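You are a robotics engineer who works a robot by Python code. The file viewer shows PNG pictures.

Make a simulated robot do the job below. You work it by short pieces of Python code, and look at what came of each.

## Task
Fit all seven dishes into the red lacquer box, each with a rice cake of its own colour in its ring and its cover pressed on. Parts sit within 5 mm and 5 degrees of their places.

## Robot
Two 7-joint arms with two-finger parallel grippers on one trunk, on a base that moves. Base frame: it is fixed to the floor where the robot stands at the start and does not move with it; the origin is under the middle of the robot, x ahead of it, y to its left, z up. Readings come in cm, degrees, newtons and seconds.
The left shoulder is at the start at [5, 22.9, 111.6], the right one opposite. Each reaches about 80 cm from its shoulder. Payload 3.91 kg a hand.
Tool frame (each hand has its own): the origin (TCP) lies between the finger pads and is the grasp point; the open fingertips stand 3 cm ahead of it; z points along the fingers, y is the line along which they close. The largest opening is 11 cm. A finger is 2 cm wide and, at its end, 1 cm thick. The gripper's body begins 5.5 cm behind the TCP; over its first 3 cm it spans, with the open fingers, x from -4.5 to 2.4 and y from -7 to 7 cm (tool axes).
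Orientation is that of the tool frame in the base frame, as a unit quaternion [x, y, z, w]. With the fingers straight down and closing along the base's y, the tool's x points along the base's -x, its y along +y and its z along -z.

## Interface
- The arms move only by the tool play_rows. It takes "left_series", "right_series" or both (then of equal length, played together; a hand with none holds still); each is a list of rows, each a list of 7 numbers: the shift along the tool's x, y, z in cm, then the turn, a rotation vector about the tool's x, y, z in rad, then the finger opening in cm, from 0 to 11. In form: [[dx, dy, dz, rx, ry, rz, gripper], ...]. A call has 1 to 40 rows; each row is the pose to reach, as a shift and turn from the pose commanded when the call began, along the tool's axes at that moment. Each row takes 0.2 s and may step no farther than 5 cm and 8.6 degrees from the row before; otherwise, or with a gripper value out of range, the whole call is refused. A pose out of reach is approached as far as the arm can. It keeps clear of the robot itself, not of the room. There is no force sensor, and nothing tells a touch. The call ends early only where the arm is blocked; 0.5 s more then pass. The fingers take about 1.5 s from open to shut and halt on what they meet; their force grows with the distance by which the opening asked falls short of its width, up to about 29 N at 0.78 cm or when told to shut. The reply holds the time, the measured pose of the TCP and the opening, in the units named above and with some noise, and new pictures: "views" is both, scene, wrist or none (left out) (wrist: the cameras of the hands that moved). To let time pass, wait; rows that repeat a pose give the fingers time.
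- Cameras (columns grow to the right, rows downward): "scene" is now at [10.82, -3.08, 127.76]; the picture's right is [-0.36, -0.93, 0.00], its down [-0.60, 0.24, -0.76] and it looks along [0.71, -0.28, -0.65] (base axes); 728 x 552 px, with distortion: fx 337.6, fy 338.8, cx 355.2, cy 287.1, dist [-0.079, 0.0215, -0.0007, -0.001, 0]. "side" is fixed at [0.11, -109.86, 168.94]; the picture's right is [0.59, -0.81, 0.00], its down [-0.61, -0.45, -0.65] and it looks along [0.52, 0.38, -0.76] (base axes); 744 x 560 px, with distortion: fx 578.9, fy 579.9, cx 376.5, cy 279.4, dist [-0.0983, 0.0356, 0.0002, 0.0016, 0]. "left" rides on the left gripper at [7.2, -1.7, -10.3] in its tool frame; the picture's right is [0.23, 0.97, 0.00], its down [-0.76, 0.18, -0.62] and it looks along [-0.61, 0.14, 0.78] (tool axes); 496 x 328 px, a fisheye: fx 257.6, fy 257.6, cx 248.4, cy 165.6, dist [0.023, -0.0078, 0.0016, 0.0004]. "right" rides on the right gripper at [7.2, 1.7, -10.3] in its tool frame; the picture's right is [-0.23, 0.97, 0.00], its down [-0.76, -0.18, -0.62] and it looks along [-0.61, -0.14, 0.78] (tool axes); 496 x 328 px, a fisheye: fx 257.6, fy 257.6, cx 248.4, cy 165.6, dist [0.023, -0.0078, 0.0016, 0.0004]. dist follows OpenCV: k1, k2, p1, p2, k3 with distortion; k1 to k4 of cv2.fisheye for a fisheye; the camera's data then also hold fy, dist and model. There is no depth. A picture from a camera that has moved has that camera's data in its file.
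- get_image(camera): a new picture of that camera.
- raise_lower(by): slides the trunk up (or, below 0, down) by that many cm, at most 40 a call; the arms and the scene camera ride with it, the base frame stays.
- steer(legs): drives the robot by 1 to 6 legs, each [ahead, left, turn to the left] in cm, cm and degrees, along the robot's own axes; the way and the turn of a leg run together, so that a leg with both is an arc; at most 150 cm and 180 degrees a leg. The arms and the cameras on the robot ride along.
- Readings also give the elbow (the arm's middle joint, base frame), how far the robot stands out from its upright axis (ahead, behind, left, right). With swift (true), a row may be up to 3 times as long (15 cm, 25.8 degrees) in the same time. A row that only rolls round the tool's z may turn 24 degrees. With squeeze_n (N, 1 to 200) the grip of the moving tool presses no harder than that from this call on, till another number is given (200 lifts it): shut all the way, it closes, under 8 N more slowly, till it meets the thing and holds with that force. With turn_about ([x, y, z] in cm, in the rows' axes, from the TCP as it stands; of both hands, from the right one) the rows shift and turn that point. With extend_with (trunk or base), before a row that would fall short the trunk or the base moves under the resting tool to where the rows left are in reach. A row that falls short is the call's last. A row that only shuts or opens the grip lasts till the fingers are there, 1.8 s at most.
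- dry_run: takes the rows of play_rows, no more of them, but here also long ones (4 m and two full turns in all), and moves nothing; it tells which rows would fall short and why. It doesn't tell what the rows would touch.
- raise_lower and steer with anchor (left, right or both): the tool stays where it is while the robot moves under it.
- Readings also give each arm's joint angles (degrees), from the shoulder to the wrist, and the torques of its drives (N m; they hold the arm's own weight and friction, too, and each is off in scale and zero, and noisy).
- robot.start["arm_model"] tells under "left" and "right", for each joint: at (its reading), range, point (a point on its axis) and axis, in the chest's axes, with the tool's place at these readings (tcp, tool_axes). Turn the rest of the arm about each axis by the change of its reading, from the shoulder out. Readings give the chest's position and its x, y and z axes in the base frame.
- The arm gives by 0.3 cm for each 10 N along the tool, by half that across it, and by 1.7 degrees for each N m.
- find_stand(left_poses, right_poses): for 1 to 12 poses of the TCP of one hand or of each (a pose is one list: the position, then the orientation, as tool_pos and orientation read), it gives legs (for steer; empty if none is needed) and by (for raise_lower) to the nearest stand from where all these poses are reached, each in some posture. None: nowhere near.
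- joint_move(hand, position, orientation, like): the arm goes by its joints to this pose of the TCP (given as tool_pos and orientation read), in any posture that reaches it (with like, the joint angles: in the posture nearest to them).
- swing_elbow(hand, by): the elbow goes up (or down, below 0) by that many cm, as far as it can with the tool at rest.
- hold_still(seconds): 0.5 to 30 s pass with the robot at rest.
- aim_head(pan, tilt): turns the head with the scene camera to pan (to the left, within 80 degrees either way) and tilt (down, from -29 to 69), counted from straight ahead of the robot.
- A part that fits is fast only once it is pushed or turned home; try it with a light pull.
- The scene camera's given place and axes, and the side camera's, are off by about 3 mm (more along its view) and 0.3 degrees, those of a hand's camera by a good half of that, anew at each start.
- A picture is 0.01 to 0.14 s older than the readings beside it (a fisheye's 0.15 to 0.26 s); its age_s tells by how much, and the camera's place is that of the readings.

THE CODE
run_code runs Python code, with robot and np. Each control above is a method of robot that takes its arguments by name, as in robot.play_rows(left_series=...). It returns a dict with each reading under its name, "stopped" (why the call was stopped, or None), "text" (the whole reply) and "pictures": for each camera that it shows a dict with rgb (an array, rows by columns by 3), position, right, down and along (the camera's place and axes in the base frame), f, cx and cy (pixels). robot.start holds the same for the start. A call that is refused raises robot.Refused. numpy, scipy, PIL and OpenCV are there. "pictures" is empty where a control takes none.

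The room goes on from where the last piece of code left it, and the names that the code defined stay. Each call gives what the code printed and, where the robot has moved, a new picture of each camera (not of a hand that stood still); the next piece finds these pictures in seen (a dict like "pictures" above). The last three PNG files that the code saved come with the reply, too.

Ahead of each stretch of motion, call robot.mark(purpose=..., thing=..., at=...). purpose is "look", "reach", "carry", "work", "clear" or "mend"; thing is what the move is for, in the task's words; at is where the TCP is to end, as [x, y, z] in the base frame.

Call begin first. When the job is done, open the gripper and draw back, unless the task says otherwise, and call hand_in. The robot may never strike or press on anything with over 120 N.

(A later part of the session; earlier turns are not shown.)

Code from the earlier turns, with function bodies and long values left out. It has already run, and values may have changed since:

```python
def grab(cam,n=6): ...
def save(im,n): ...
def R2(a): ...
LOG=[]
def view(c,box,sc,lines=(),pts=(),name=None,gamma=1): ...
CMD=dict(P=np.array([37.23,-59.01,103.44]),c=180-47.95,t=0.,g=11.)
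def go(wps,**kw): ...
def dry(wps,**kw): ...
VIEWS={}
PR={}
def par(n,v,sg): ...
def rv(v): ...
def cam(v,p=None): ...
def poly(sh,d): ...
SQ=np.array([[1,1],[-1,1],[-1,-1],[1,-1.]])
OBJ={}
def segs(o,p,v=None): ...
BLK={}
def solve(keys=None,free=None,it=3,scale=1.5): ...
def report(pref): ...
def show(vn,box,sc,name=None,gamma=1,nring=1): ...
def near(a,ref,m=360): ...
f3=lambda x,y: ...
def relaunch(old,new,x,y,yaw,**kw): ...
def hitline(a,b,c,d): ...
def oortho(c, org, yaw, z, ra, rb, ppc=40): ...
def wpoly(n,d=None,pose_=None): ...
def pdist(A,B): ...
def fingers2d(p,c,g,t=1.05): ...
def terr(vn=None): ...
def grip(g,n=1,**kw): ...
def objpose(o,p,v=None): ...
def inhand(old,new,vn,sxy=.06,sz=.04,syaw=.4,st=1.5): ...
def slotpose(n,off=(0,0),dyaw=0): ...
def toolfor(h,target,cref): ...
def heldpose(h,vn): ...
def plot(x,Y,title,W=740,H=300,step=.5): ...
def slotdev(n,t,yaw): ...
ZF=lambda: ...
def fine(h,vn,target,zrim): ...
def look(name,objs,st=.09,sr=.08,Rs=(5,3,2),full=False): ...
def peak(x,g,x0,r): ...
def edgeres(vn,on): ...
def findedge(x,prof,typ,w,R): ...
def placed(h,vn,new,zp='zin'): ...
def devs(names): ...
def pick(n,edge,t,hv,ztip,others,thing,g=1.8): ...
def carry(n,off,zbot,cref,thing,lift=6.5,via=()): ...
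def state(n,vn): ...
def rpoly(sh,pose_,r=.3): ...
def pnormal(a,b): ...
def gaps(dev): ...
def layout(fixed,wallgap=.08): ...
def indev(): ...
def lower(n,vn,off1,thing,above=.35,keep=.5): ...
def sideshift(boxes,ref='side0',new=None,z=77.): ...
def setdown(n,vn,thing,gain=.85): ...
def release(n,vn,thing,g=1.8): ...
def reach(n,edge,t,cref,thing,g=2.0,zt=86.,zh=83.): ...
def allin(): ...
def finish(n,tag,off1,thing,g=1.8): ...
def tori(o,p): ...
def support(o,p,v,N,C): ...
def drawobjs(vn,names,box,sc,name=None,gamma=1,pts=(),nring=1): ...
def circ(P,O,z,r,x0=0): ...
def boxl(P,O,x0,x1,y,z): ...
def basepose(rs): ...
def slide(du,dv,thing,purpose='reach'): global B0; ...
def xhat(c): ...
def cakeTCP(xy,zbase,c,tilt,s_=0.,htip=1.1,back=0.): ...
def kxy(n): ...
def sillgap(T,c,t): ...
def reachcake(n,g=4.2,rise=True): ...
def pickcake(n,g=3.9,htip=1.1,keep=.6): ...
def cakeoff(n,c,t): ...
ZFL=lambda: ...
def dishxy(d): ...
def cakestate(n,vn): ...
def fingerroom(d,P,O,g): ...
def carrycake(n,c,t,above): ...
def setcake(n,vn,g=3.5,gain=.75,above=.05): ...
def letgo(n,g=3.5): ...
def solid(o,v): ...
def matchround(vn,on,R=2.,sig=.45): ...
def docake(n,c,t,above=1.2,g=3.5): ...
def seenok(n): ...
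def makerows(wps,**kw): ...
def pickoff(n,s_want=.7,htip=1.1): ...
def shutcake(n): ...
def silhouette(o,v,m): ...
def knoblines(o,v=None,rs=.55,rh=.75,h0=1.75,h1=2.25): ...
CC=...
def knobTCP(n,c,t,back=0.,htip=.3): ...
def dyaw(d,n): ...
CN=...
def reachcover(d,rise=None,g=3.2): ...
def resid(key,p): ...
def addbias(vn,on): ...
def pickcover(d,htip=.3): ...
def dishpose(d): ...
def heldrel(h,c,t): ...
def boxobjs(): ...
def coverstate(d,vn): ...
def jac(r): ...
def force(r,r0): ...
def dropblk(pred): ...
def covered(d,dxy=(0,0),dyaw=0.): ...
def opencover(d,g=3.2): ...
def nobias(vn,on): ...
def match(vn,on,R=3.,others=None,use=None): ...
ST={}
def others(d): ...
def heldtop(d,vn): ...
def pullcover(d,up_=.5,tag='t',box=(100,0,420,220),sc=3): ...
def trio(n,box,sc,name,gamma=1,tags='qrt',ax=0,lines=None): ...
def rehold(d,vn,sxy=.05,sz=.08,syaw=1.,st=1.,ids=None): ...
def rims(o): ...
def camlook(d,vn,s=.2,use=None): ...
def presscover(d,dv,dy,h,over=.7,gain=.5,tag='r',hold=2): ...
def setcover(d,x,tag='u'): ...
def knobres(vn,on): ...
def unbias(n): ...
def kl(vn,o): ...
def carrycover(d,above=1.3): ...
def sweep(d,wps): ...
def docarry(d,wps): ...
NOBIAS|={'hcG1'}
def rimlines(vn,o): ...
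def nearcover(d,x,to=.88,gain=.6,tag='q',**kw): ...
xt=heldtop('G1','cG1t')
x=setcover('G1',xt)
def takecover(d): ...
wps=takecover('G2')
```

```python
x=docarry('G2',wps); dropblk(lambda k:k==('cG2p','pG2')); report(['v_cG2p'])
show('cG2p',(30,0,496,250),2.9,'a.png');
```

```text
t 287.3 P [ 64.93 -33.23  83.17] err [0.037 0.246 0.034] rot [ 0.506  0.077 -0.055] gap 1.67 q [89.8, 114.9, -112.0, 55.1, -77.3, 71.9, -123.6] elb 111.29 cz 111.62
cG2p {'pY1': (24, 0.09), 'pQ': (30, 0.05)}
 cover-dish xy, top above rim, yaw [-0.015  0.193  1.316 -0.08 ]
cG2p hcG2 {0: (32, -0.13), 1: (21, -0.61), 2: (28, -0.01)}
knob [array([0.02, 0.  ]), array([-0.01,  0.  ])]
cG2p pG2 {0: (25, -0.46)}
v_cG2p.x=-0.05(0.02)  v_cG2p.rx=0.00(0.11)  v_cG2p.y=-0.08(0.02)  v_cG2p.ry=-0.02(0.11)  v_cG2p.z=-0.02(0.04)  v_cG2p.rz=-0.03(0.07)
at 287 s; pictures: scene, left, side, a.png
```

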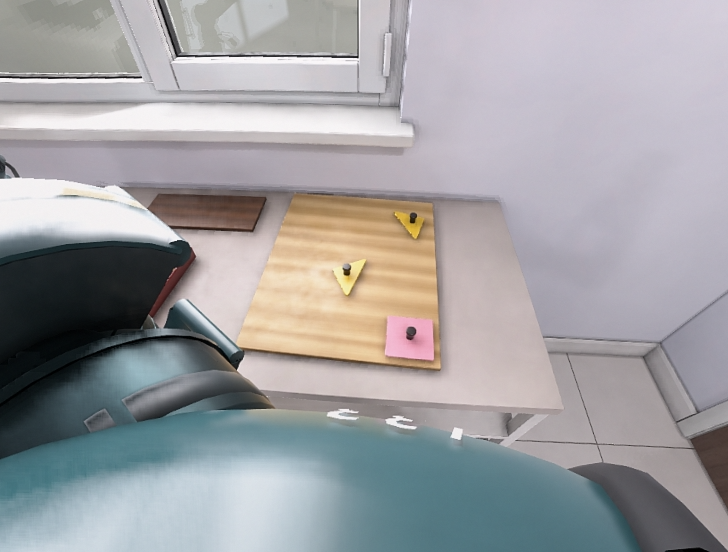

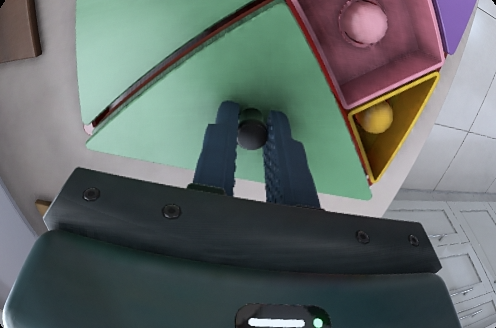

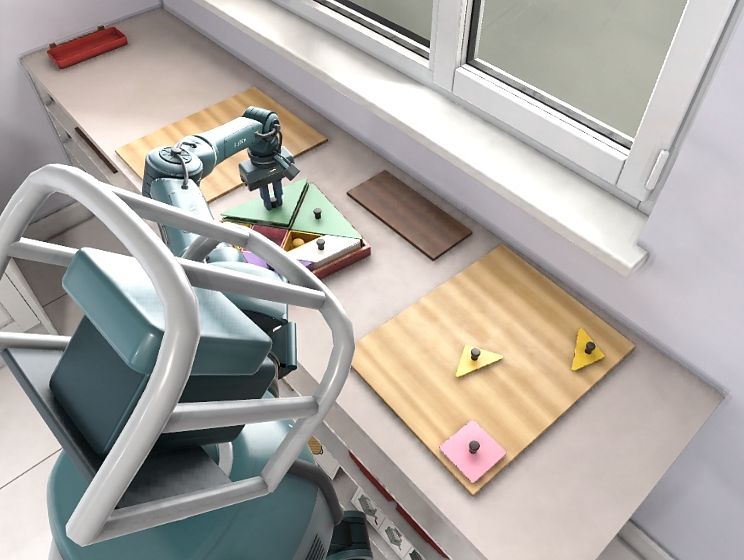

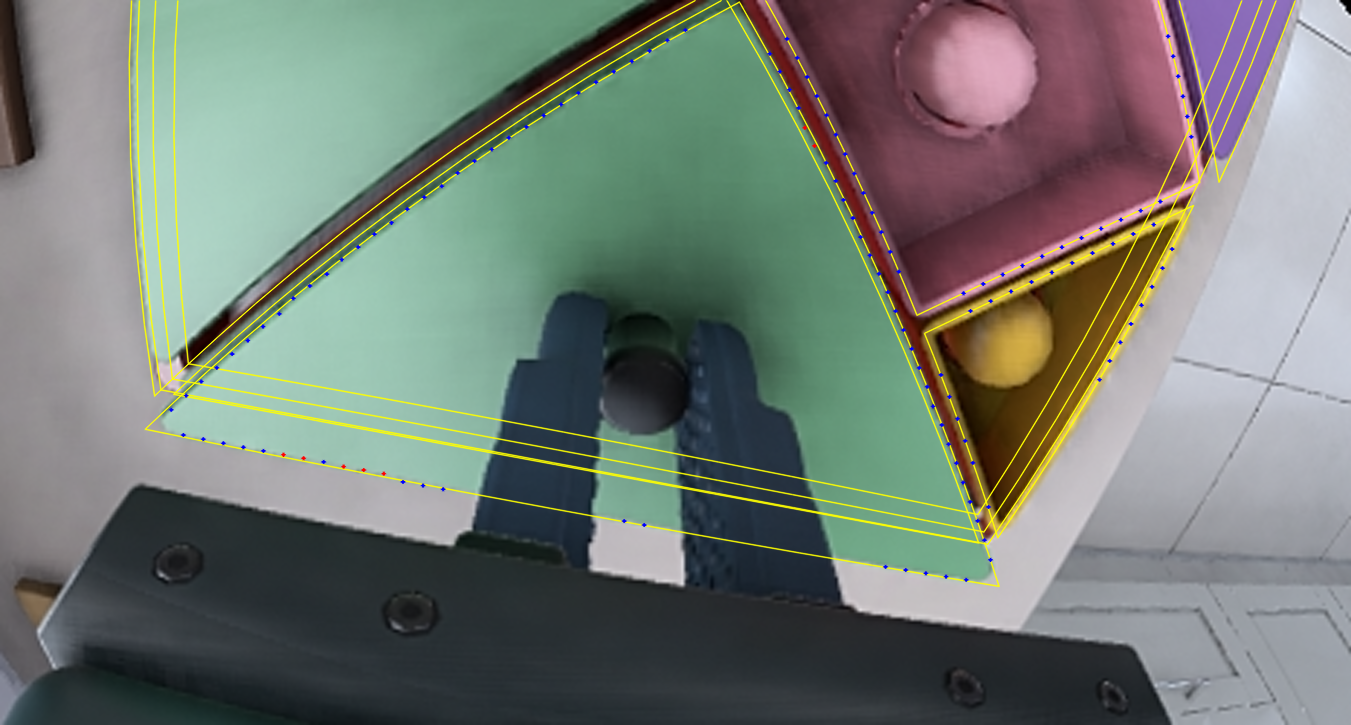

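```python
c=cam('cG2p')
def outl(vn,o,col=(0,255,255)):
    S,_=segs(OBJ[o],PR,VIEWS[vn]); return [(s,col) for s in S[:len(S)//2]]
L=rimlines('cG2p','pG2')+kl('cG2p','hcG2')+outl('cG2p','pcG1')
save(np.concatenate([view(c,(170,0,300,70),10,gamma=.7),view(c,(170,0,300,70),10,gamma=.7,lines=L)]),'a.png')
save(np.concatenate([view(c,(70,70,150,160),8,gamma=.8),view(c,(70,70,150,160),8,gamma=.8,lines=L)],1),'b.png')
save(np.concatenate([view(c,(280,0,390,200),6,gamma=.7),view(c,(280,0,390,200),6,gamma=.7,lines=L+rimlines('cG2p','pQ'))],1),'c.png')
```

```text
at 287 s; pictures: a.png, b.png, c.png
```

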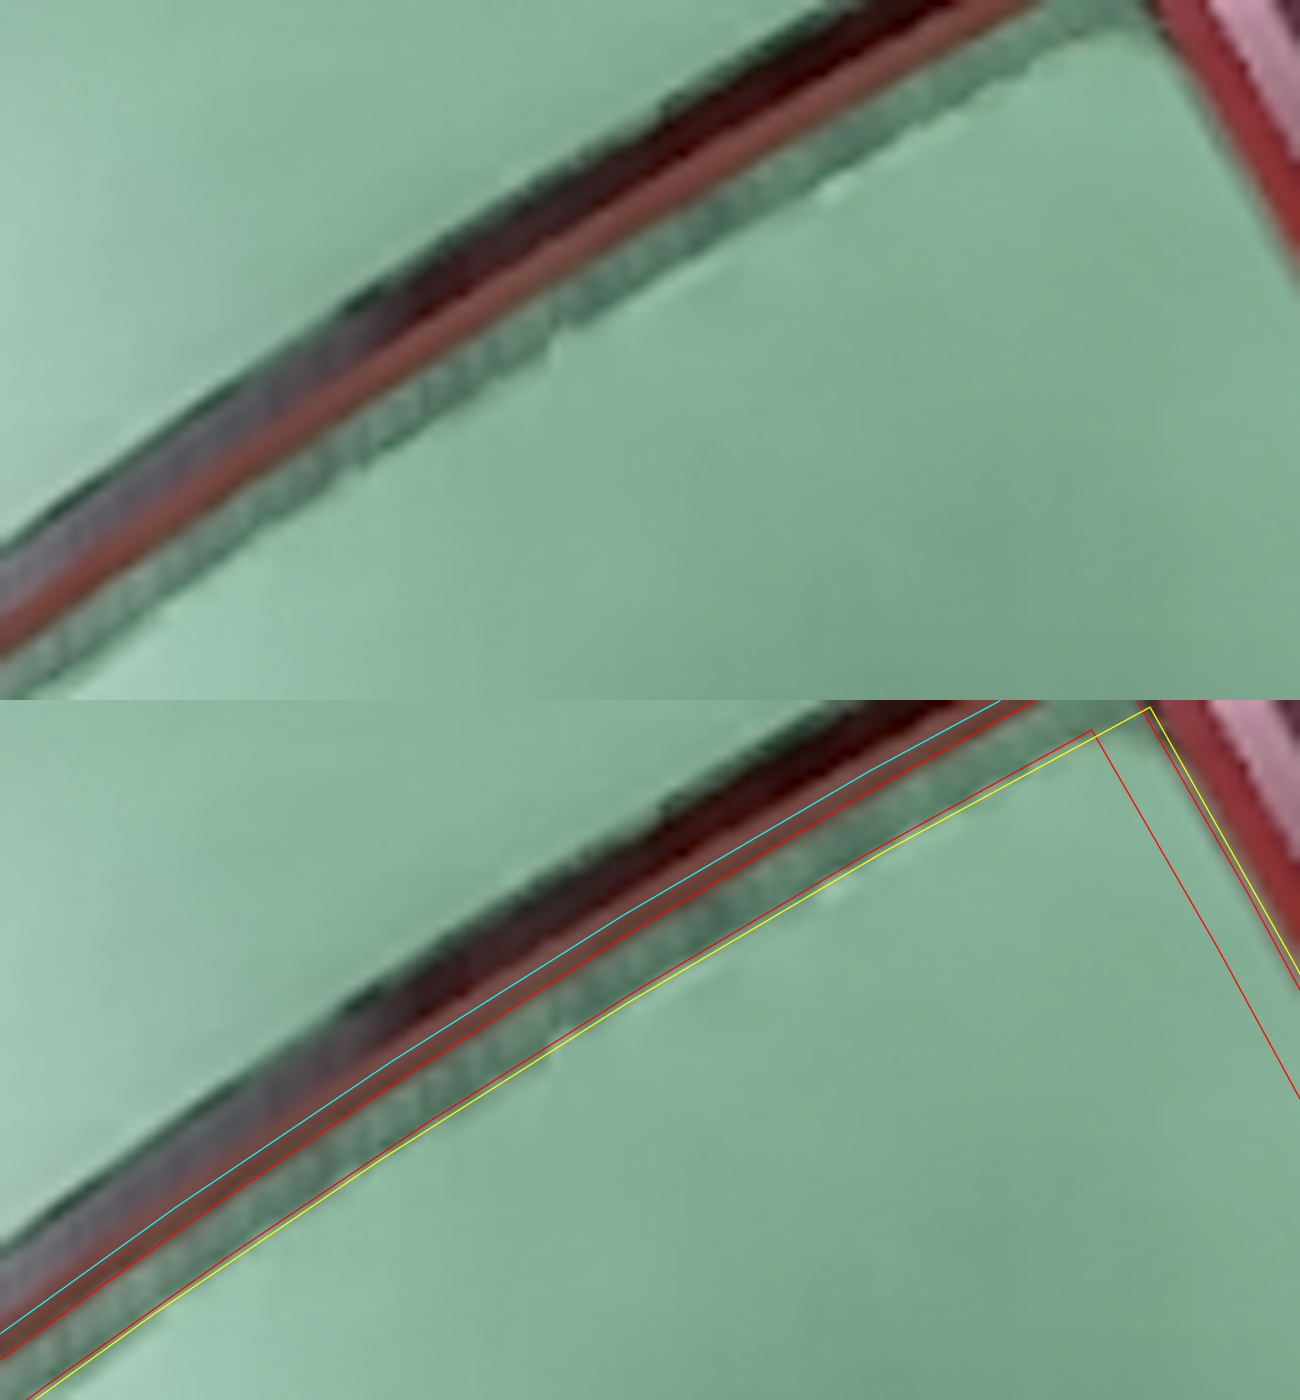

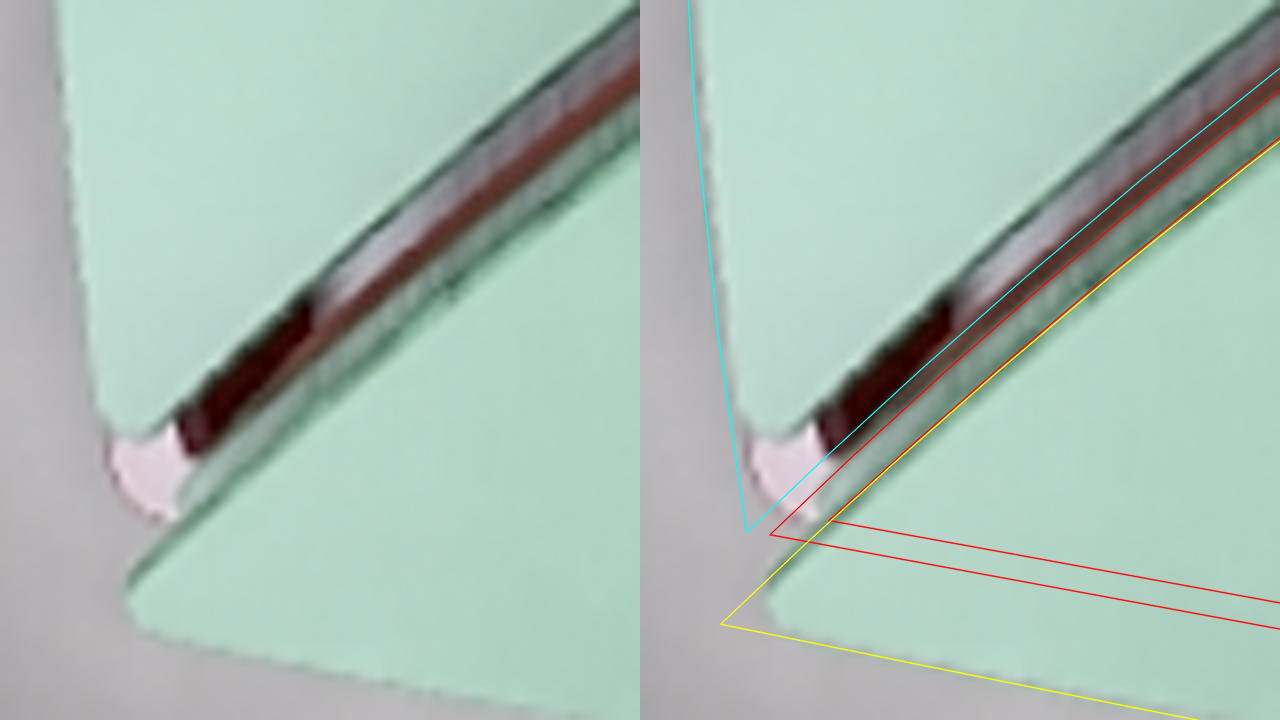

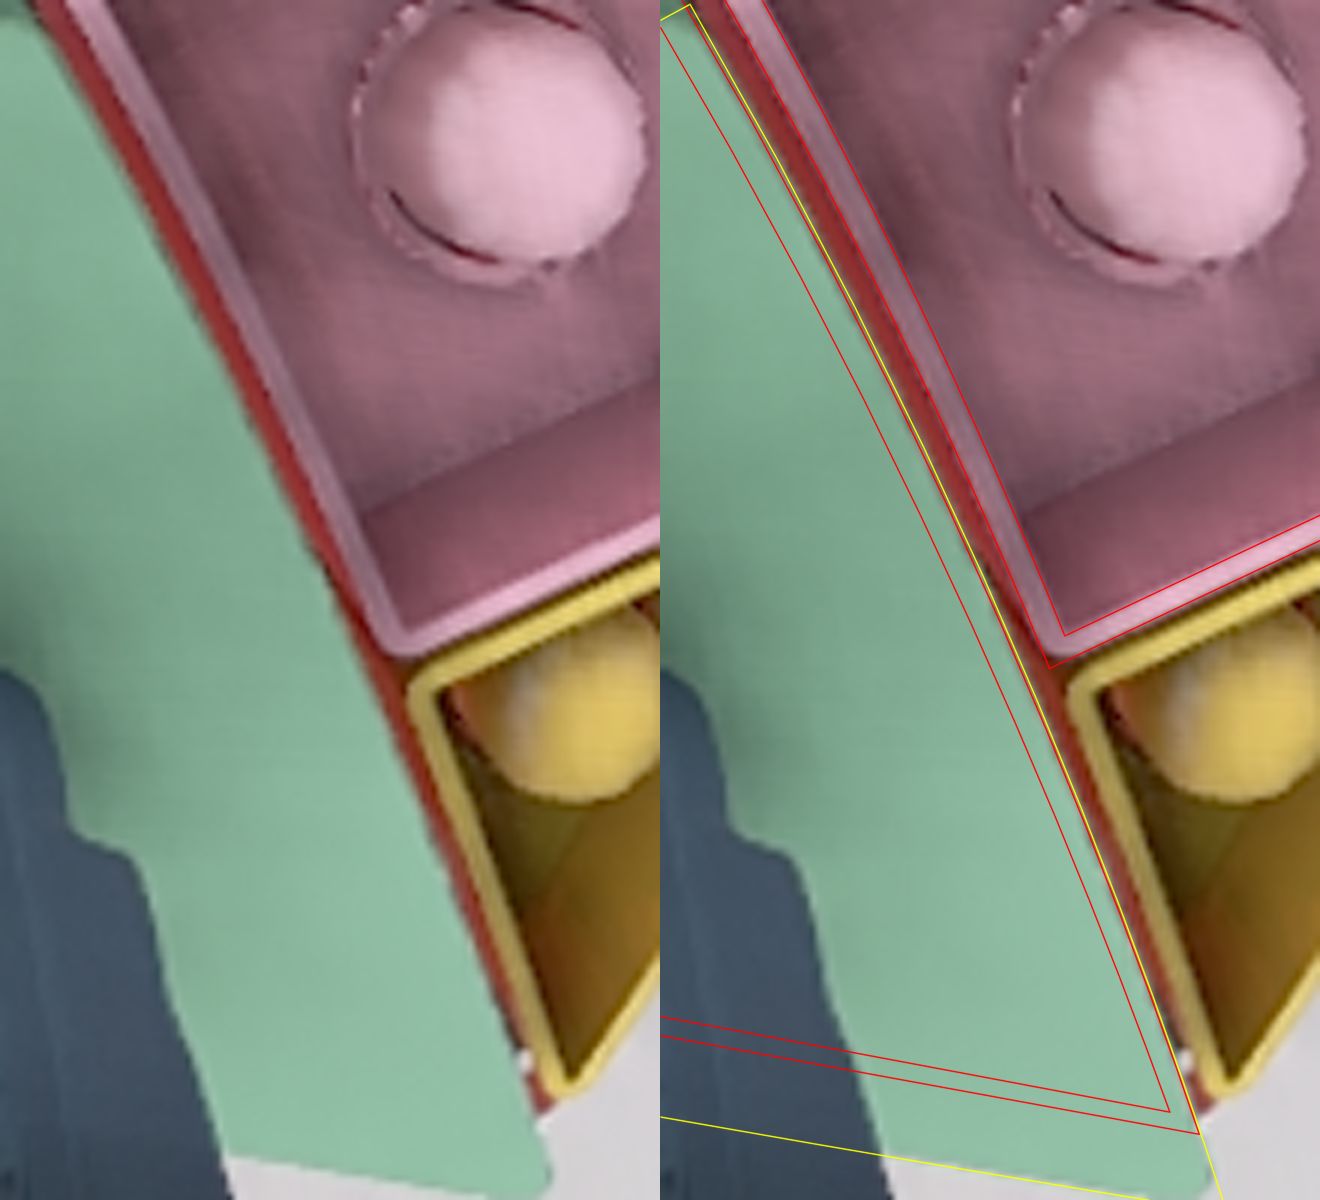

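```python
print(indev())
dropblk(lambda k:k[1]=='pcG1'); 
for k,s in (('x',.5),('y',.5),('yaw',2)): par('pcG1.'+k,PR['pcG1.'+k],s)
PR['pcG1.x']-=.12; PR['pcG1.y']-=.38
for R in (3,2):
    match('cG2p','pcG1',R); solve([k for k in BLK if k[0]=='cG2p' and k[1]=='pcG1'],lambda n:n.startswith('pcG1.'),3)
report(['pcG1','pG1']); edgeres('cG2p','pcG1')
dd=np.array([PR['pcG1.x']-PR['pG1.x'],PR['pcG1.y']-PR['pG1.y']]); print('moved (box axes)',R2(20)@dd)
sd=grab('side',3); 
L=[]
for o in ('pcG1','pcP','pcM'):
    t,R=objpose(OBJ[o],PR); V=poly(OBJ[o]['sh'],.078); V=np.c_[V,np.zeros(len(V))]@R.T+t; L+=[np.r_[V,V[:1]],circ(t,R,2.2,.8)]
cs=dict(cam('side0')); cs['rgb']=sd['rgb']
t,R=objpose(OBJ['box'],PR); V=np.c_[SQ*PR['Ho'],np.zeros(4)]@R.T+t; L.append((np.r_[V,V[:1]],(0,255,255)))
view(cs,(215,170,385,290),8,lines=L,name='a.png'); view(cs,(215,170,385,290),8,name='b.png');
print([k for k in VIEWS if k.startswith('side')])
```

```text
{'G1': array([ 0.146,  0.057, -0.161]), 'G2': array([0.179, 0.137, 0.12 ]), 'Y1': array([-0.057,  0.108,  0.071]), 'Q': array([ 0.005,  0.045, -0.118]), 'Y2': array([ 0.065, -0.022, -0.361]), 'P': array([ 0.037, -0.044,  0.654]), 'M': array([-0.033, -0.051,  0.304])}
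pcG1.x=68.69(0.03)  pcG1.y=-43.16(0.02)  pcG1.yaw=159.96(0.19)
pG1.x=69.01(0.00)  pG1.y=-42.60(0.00)  pG1.yaw=159.90(0.02)
cG2p pcG1 {1: (16, -0.0), 2: (27, -0.05)}
moved (box axes) [-0.113 -0.634]
['side0', 'side1', 'side2', 'side3']
at 287 s; pictures: a.png, b.png
```

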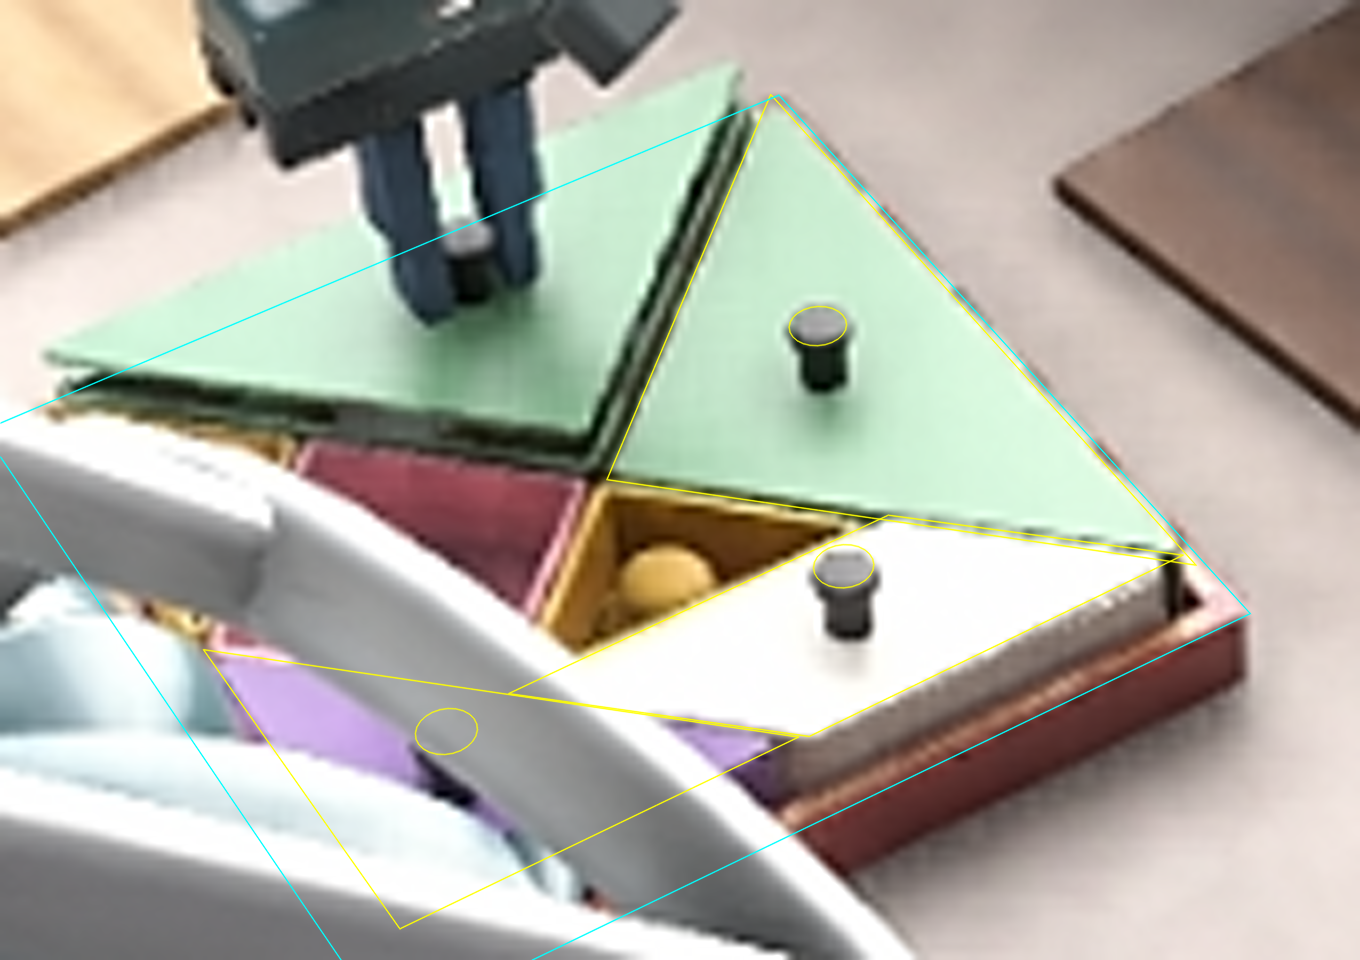

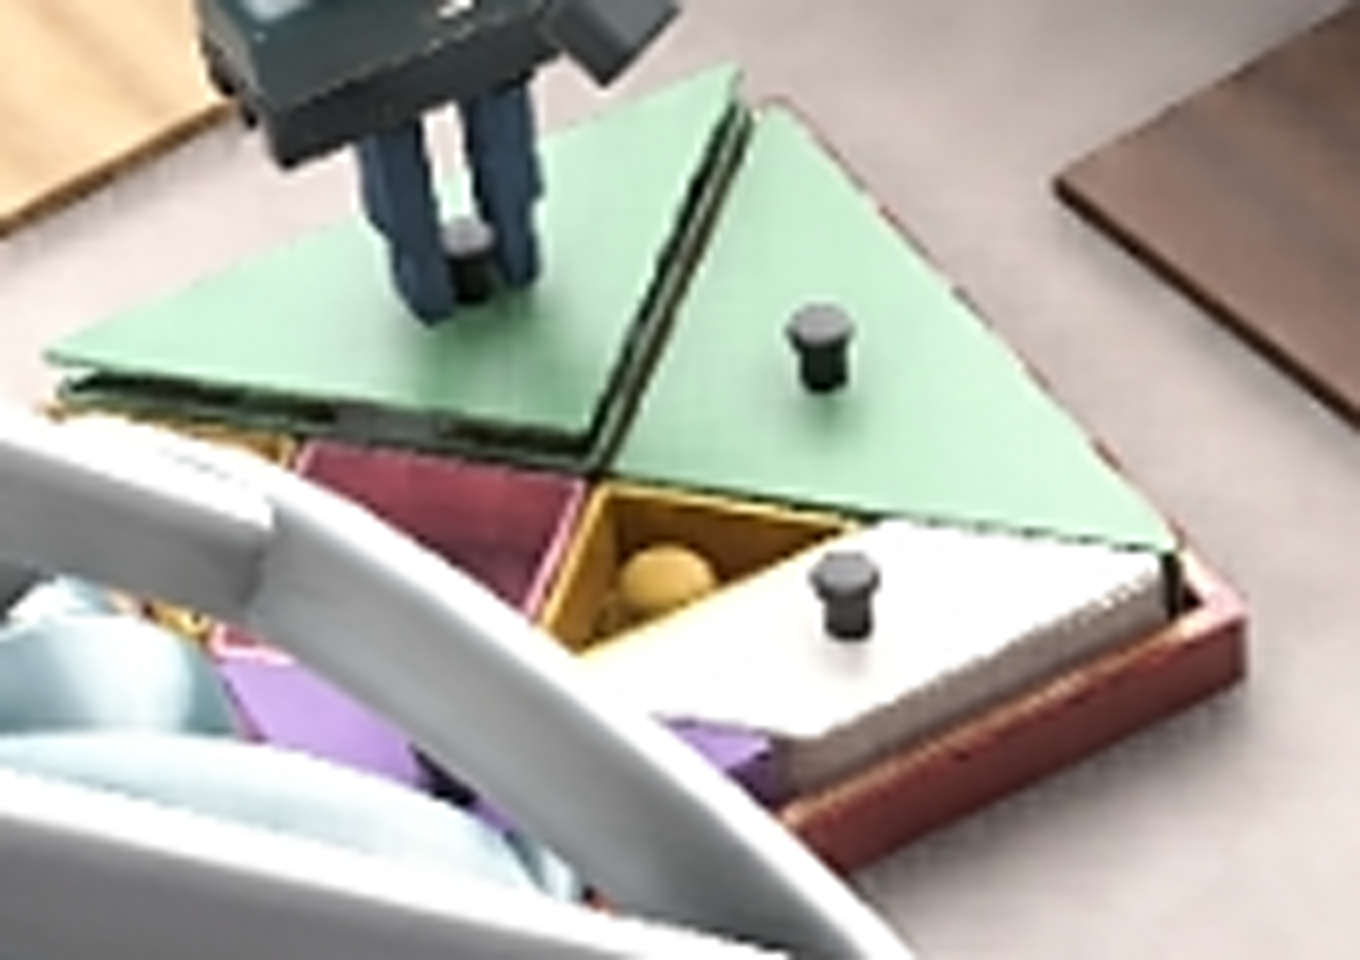

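```python
sv=dict(CMD); CMD.update(P=np.array([68.804,-42.669,81.887]),c=339.7,t=0.,g=3.2)
H=knobTCP('cG2',241,0,2.7); H2=knobTCP('cG2',241,0,6.3); u=CMD['P']-H2; u[2]=0; H2=H2+2*u/np.linalg.norm(u)
S=makerows([(np.r_[CMD['P'][:2],86.5],339.7,0,3.2),(H2,241,0,3.2),(H,241,0,3.2)],vmax=[2.2,4.2,2],soft=1)
print(np.round(S[:6,:4]-np.r_[CMD['P'],339.7],2)); CMD.update(sv)
print([ (r['time'],r['left_finger_gap']) for r in LOG[-8:]])
print([k for k in VIEWS][-14:])
```

```text
[[  0.     0.     0.46   0.  ]
 [  0.     0.     1.77   0.  ]
 [  0.05  -0.7    3.46  -1.36]
 [  0.2   -3.02   4.36  -5.83]
 [  0.45  -6.85   4.43 -13.21]
 [  0.73 -10.99   4.32 -21.21]]
[(270.8, 1.66), (272.7, 1.66), (274.0, 1.66), (274.8, 3.18), (279.1, 3.17), (280.3, 3.17), (281.5, 1.67), (287.3, 1.67)]
['cPq4', 'cPr3', 'cPt3', 'cPu', 'cG1h', 'cG1g', 'cG1p', 'cG1q', 'cG1r', 'cG1t', 'cG1u', 'cG2h', 'cG2g', 'cG2p']
at 287 s; pictures: none, as the robot has not moved
```

```python
x=nearcover('G2',x)
trio('cG2',(70,0,400,210),3.8,'a.png',.8,tags='q')
```

```text
t 288.6 P [ 65.   -33.48  82.64] err [ 0.098  0.112 -0.06 ] rot [ 0.413  0.012 -0.111] gap 1.67 q [90.2, 114.6, -113.1, 55.1, -76.9, 71.2, -123.4] elb 110.9 cz 111.62
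cG2q {'pY1': (26, 0.09), 'pQ': (31, 0.06)}
 cover-dish xy, top above rim, yaw [ 0.023  0.021  0.84  -0.071]
at 289 s; pictures: scene, left, side, a.png
```

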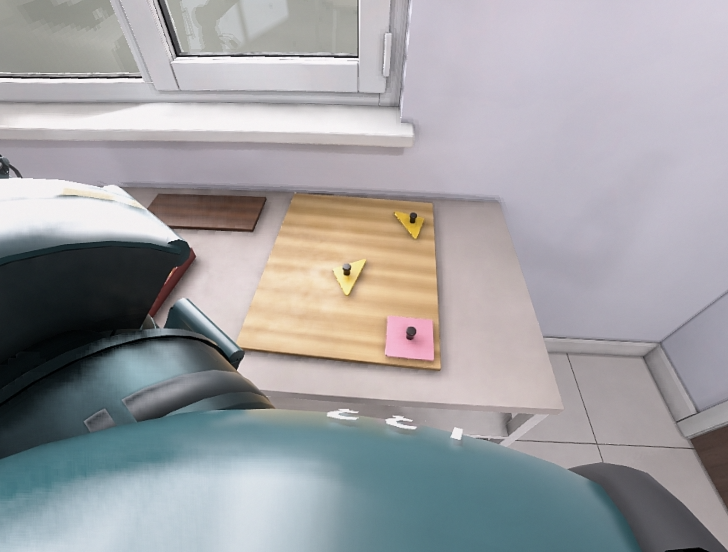

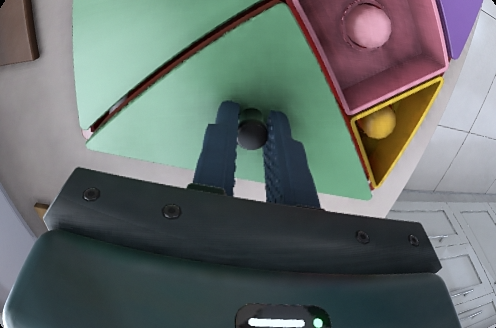

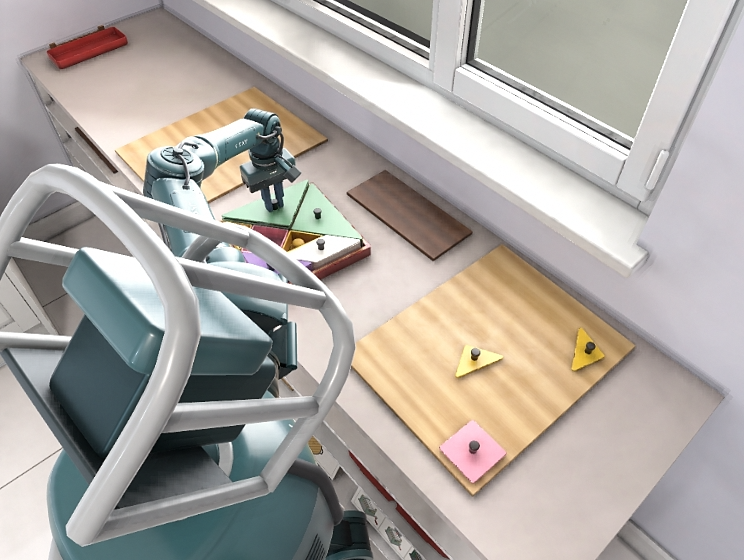

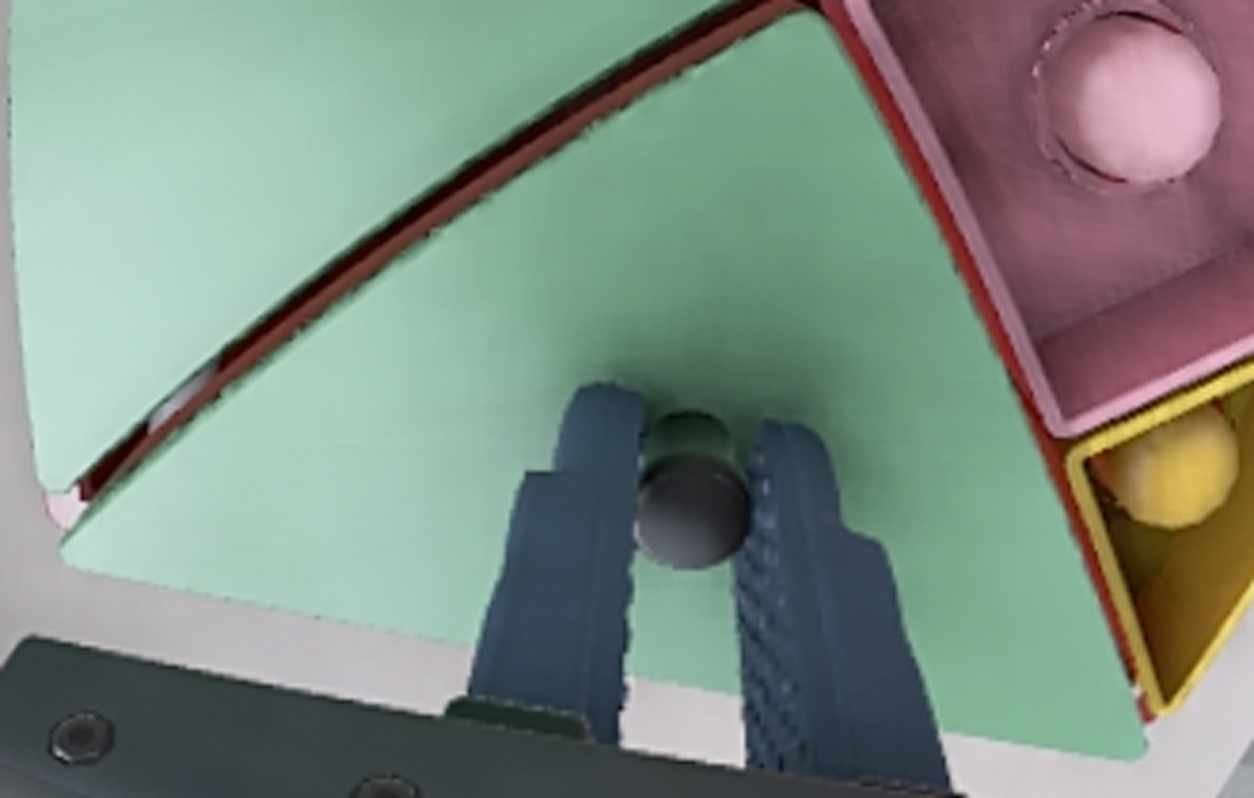

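```python
xr=presscover('G2',x[:2],x[3],x[2],over=1.85,gain=.4,hold=3); print('knob',knobres('cG2r','hcG2'))
VIEWS['side_G2r']=grab('side',4)
trio('cG2',(70,0,400,210),3.8,'a.png',.8,tags='r')
```

```text
t 290.9 P [ 64.83 -33.45  81.95] err [-0.062  0.15   1.64 ] rot [ 0.678 -0.362  0.006] gap 1.67 q [91.8, 113.5, -116.7, 53.3, -75.4, 69.4, -124.5] elb 110.42 cz 111.57
force (array([  3.312,  -0.765, -37.088]), -33.25882575871243)
cG2r {'pY1': (27, 0.1), 'pQ': (33, 0.05)}
 cover-dish xy, top above rim, yaw [-0.01   0.027  0.065 -0.013]
knob [array([-0.05,  0.02]), array([0.07, 0.01])]
at 291 s; pictures: scene, left, side, a.png
```

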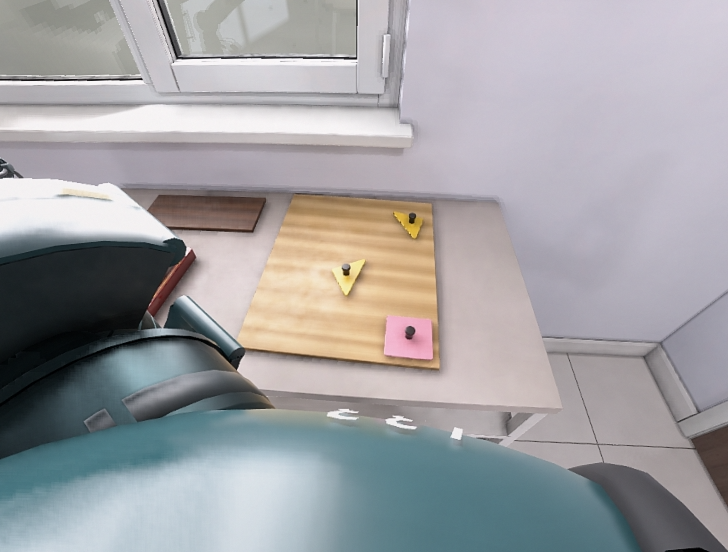

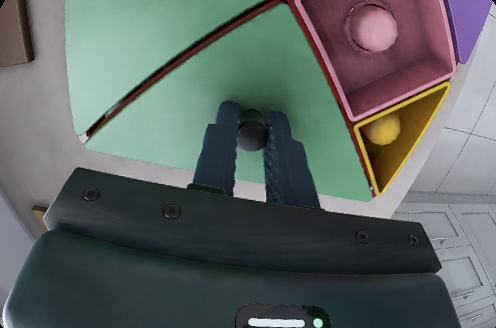

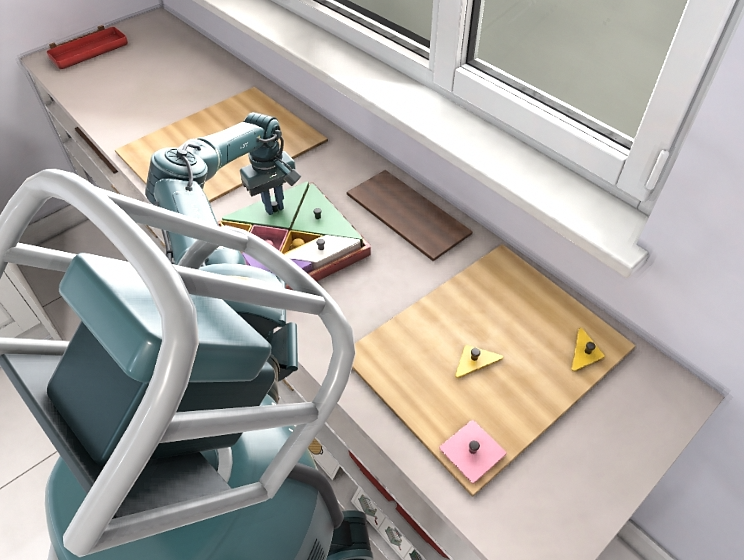

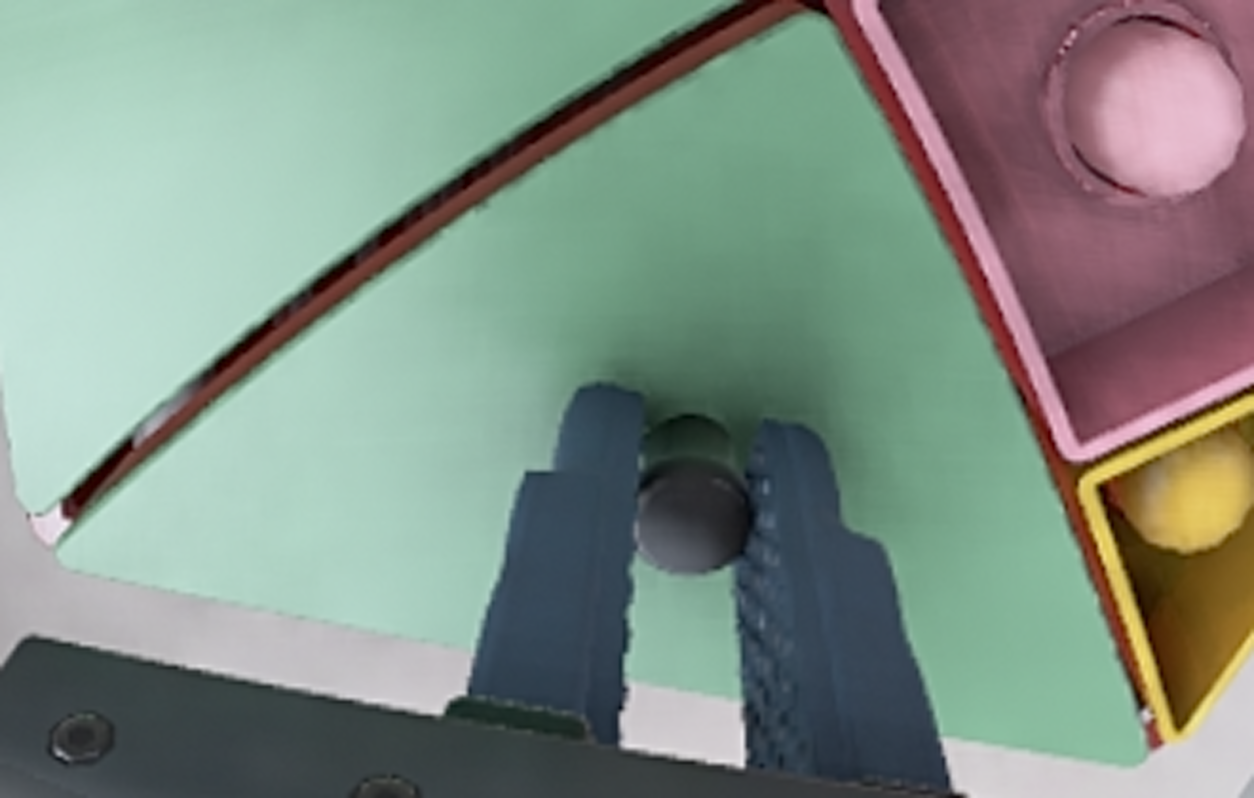

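```python
PR['hcG2.z']+=.17; ST['ZS']-=.17
xt=pullcover('G2',up_=.75); print('knob',knobres('cG2t','hcG2'))
VIEWS['side_G2t']=grab('side',4)
trio('cG2',(170,0,300,70),5,'a.png',.7,tags='pqt',ax=1)
save(np.concatenate([view(v,(215,175,335,245),10) for v in (sd,VIEWS['side_G2t'])]),'b.png')
```

```text
t 292.8 P [ 64.9  -33.45  82.67] err [ 0.008  0.15  -0.07 ] rot [ 0.292 -0.214  0.006] gap 1.67 q [89.2, 114.7, -112.7, 55.3, -76.0, 70.8, -123.6] elb 111.07 cz 111.62
force (array([0.518, 0.091, 0.797]), 1.2960824157216146)
cG2t {'pY1': (27, 0.1), 'pQ': (31, 0.05)}
 cover-dish xy, top above rim, yaw [-0.001  0.038  1.101 -0.015]
knob [array([0.04, 0.02]), array([-0.05,  0.01])]
at 293 s; pictures: scene, left, side, a.png, b.png
```

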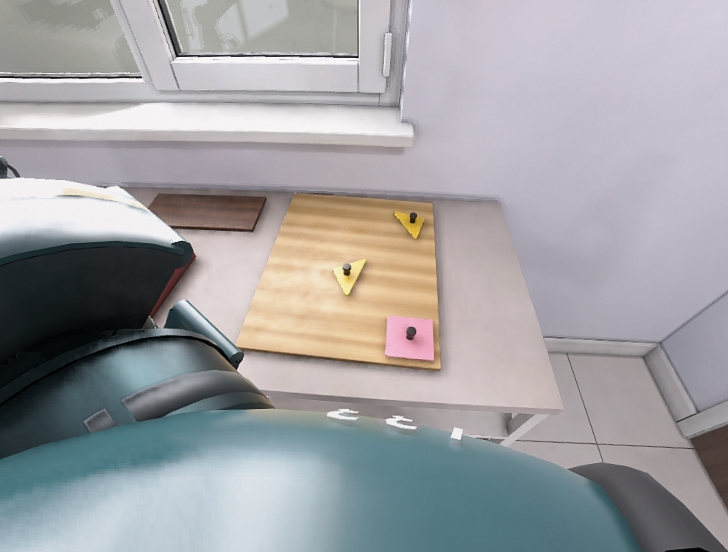

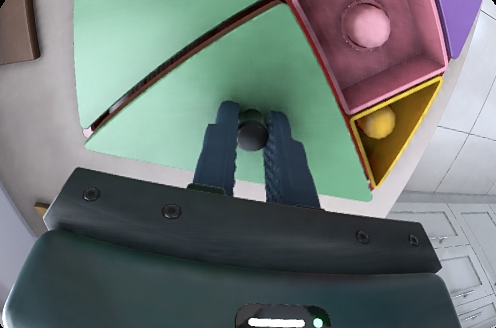

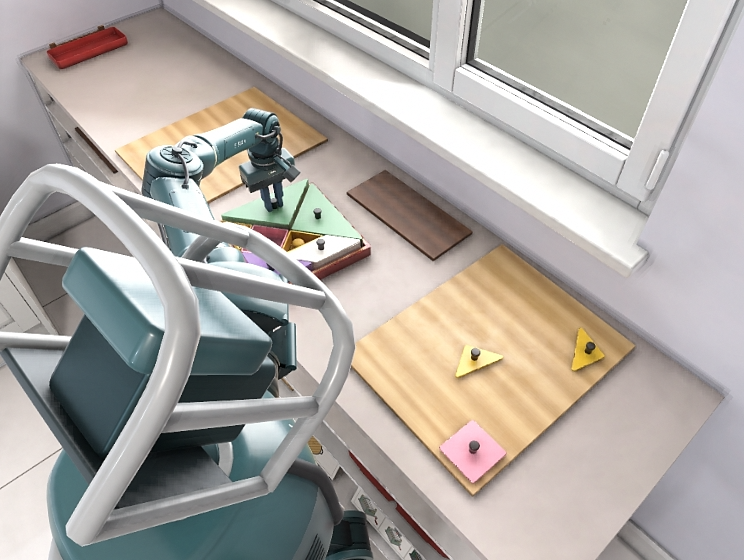

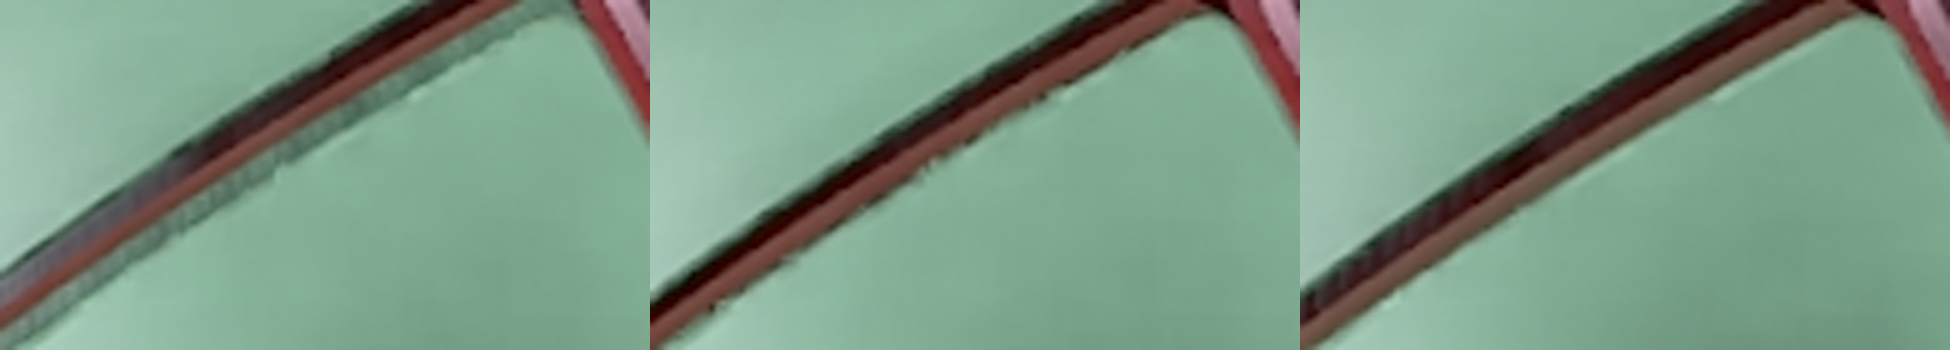

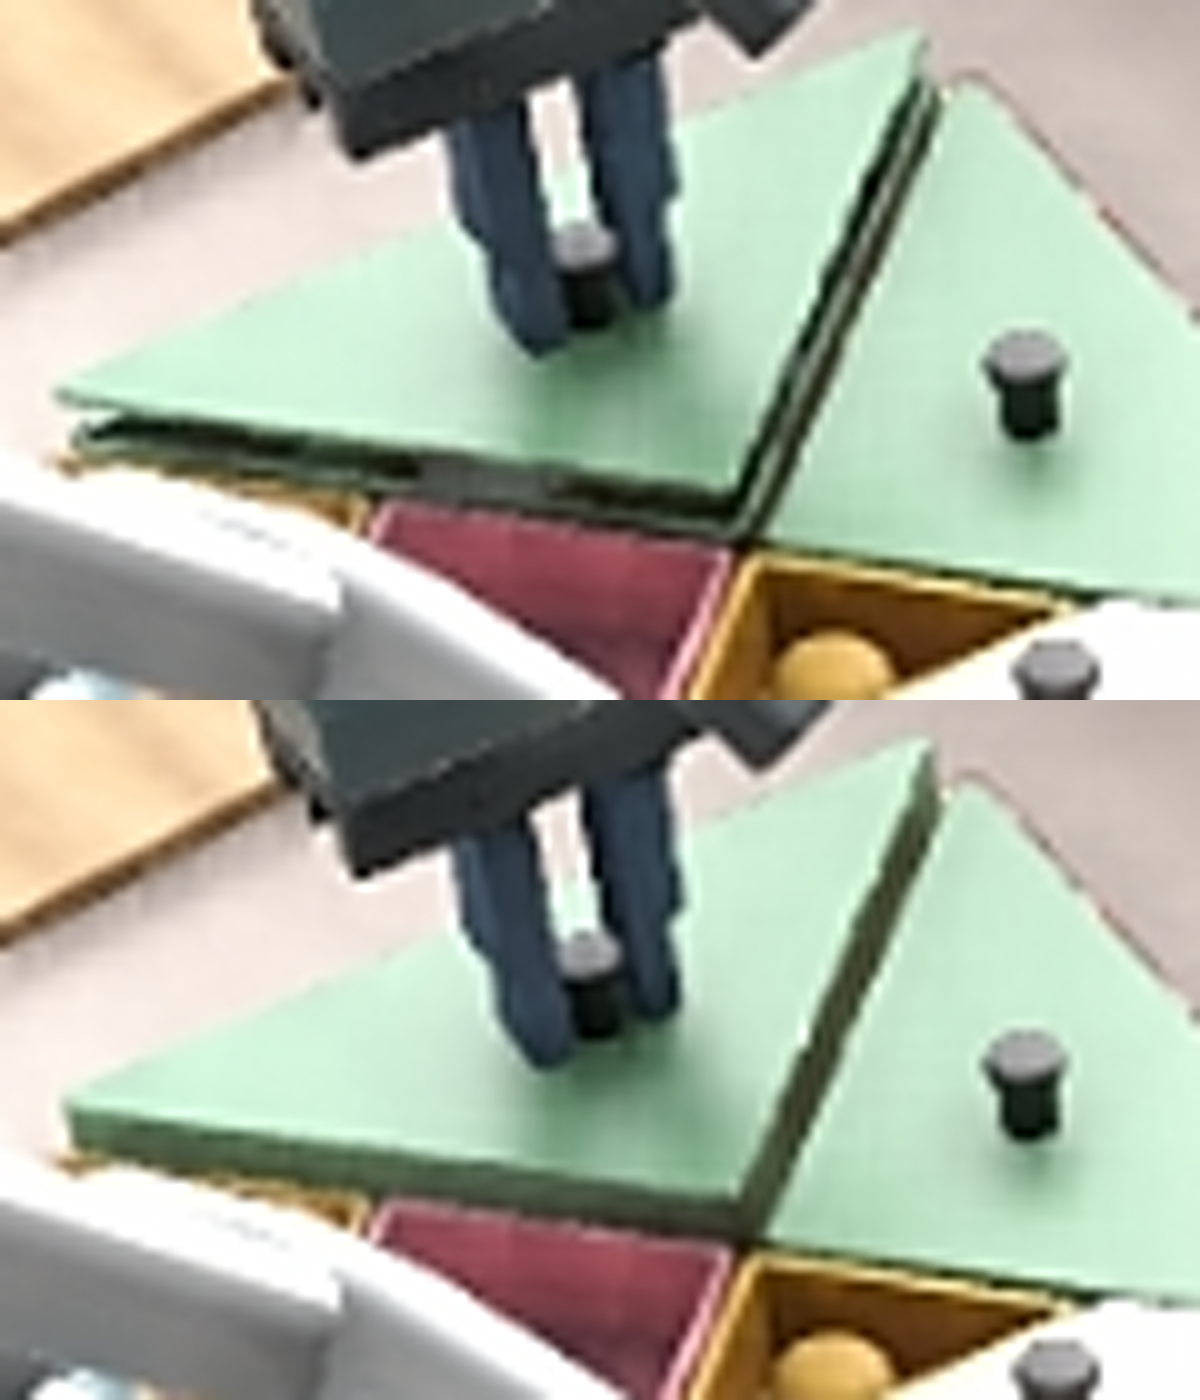

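```python
PR['hcG2.z']-=.05; xt=heldtop('G2','cG2t'); print(xt)
def setcover(d,x,tag='u',seat=.24,want=(0,0),**kw):
    n,_,t=CC[d]; T=CMD['P']+np.r_[-.5*(x[:2]-np.array(want)),-(x[2]-seat)]
    robot.mark(purpose='work',thing=CN[d],at=[float(v) for v in T])
    go([(T,CMD['c'],t,0)],vmax=.35,ease=1.5,soft=1); print('force',force(LOG[-1],ST['r0'])[:2]); return camlook(d,n+tag,**kw)
x=setcover('G2',xt,seat=.22,want=R2(-20)@[-.12,-.03])
```

```text
[-0.001  0.038  1.051 -0.015]
t 294.5 P [ 64.77 -33.49  82.03] err [-0.062  0.123  0.122] rot [ 0.292 -0.214  0.006] gap 1.67 q [91.9, 114.9, -114.7, 55.3, -77.3, 70.5, -123.4] elb 110.37 cz 111.62
force (array([1.101, 0.135, 1.921]), 3.137618518632569)
cG2u {'pY1': (27, 0.07), 'pQ': (33, 0.04)}
 cover-dish xy, top above rim, yaw [-0.098  0.067  0.263 -0.003]
at 295 s; pictures: scene, left, side
```

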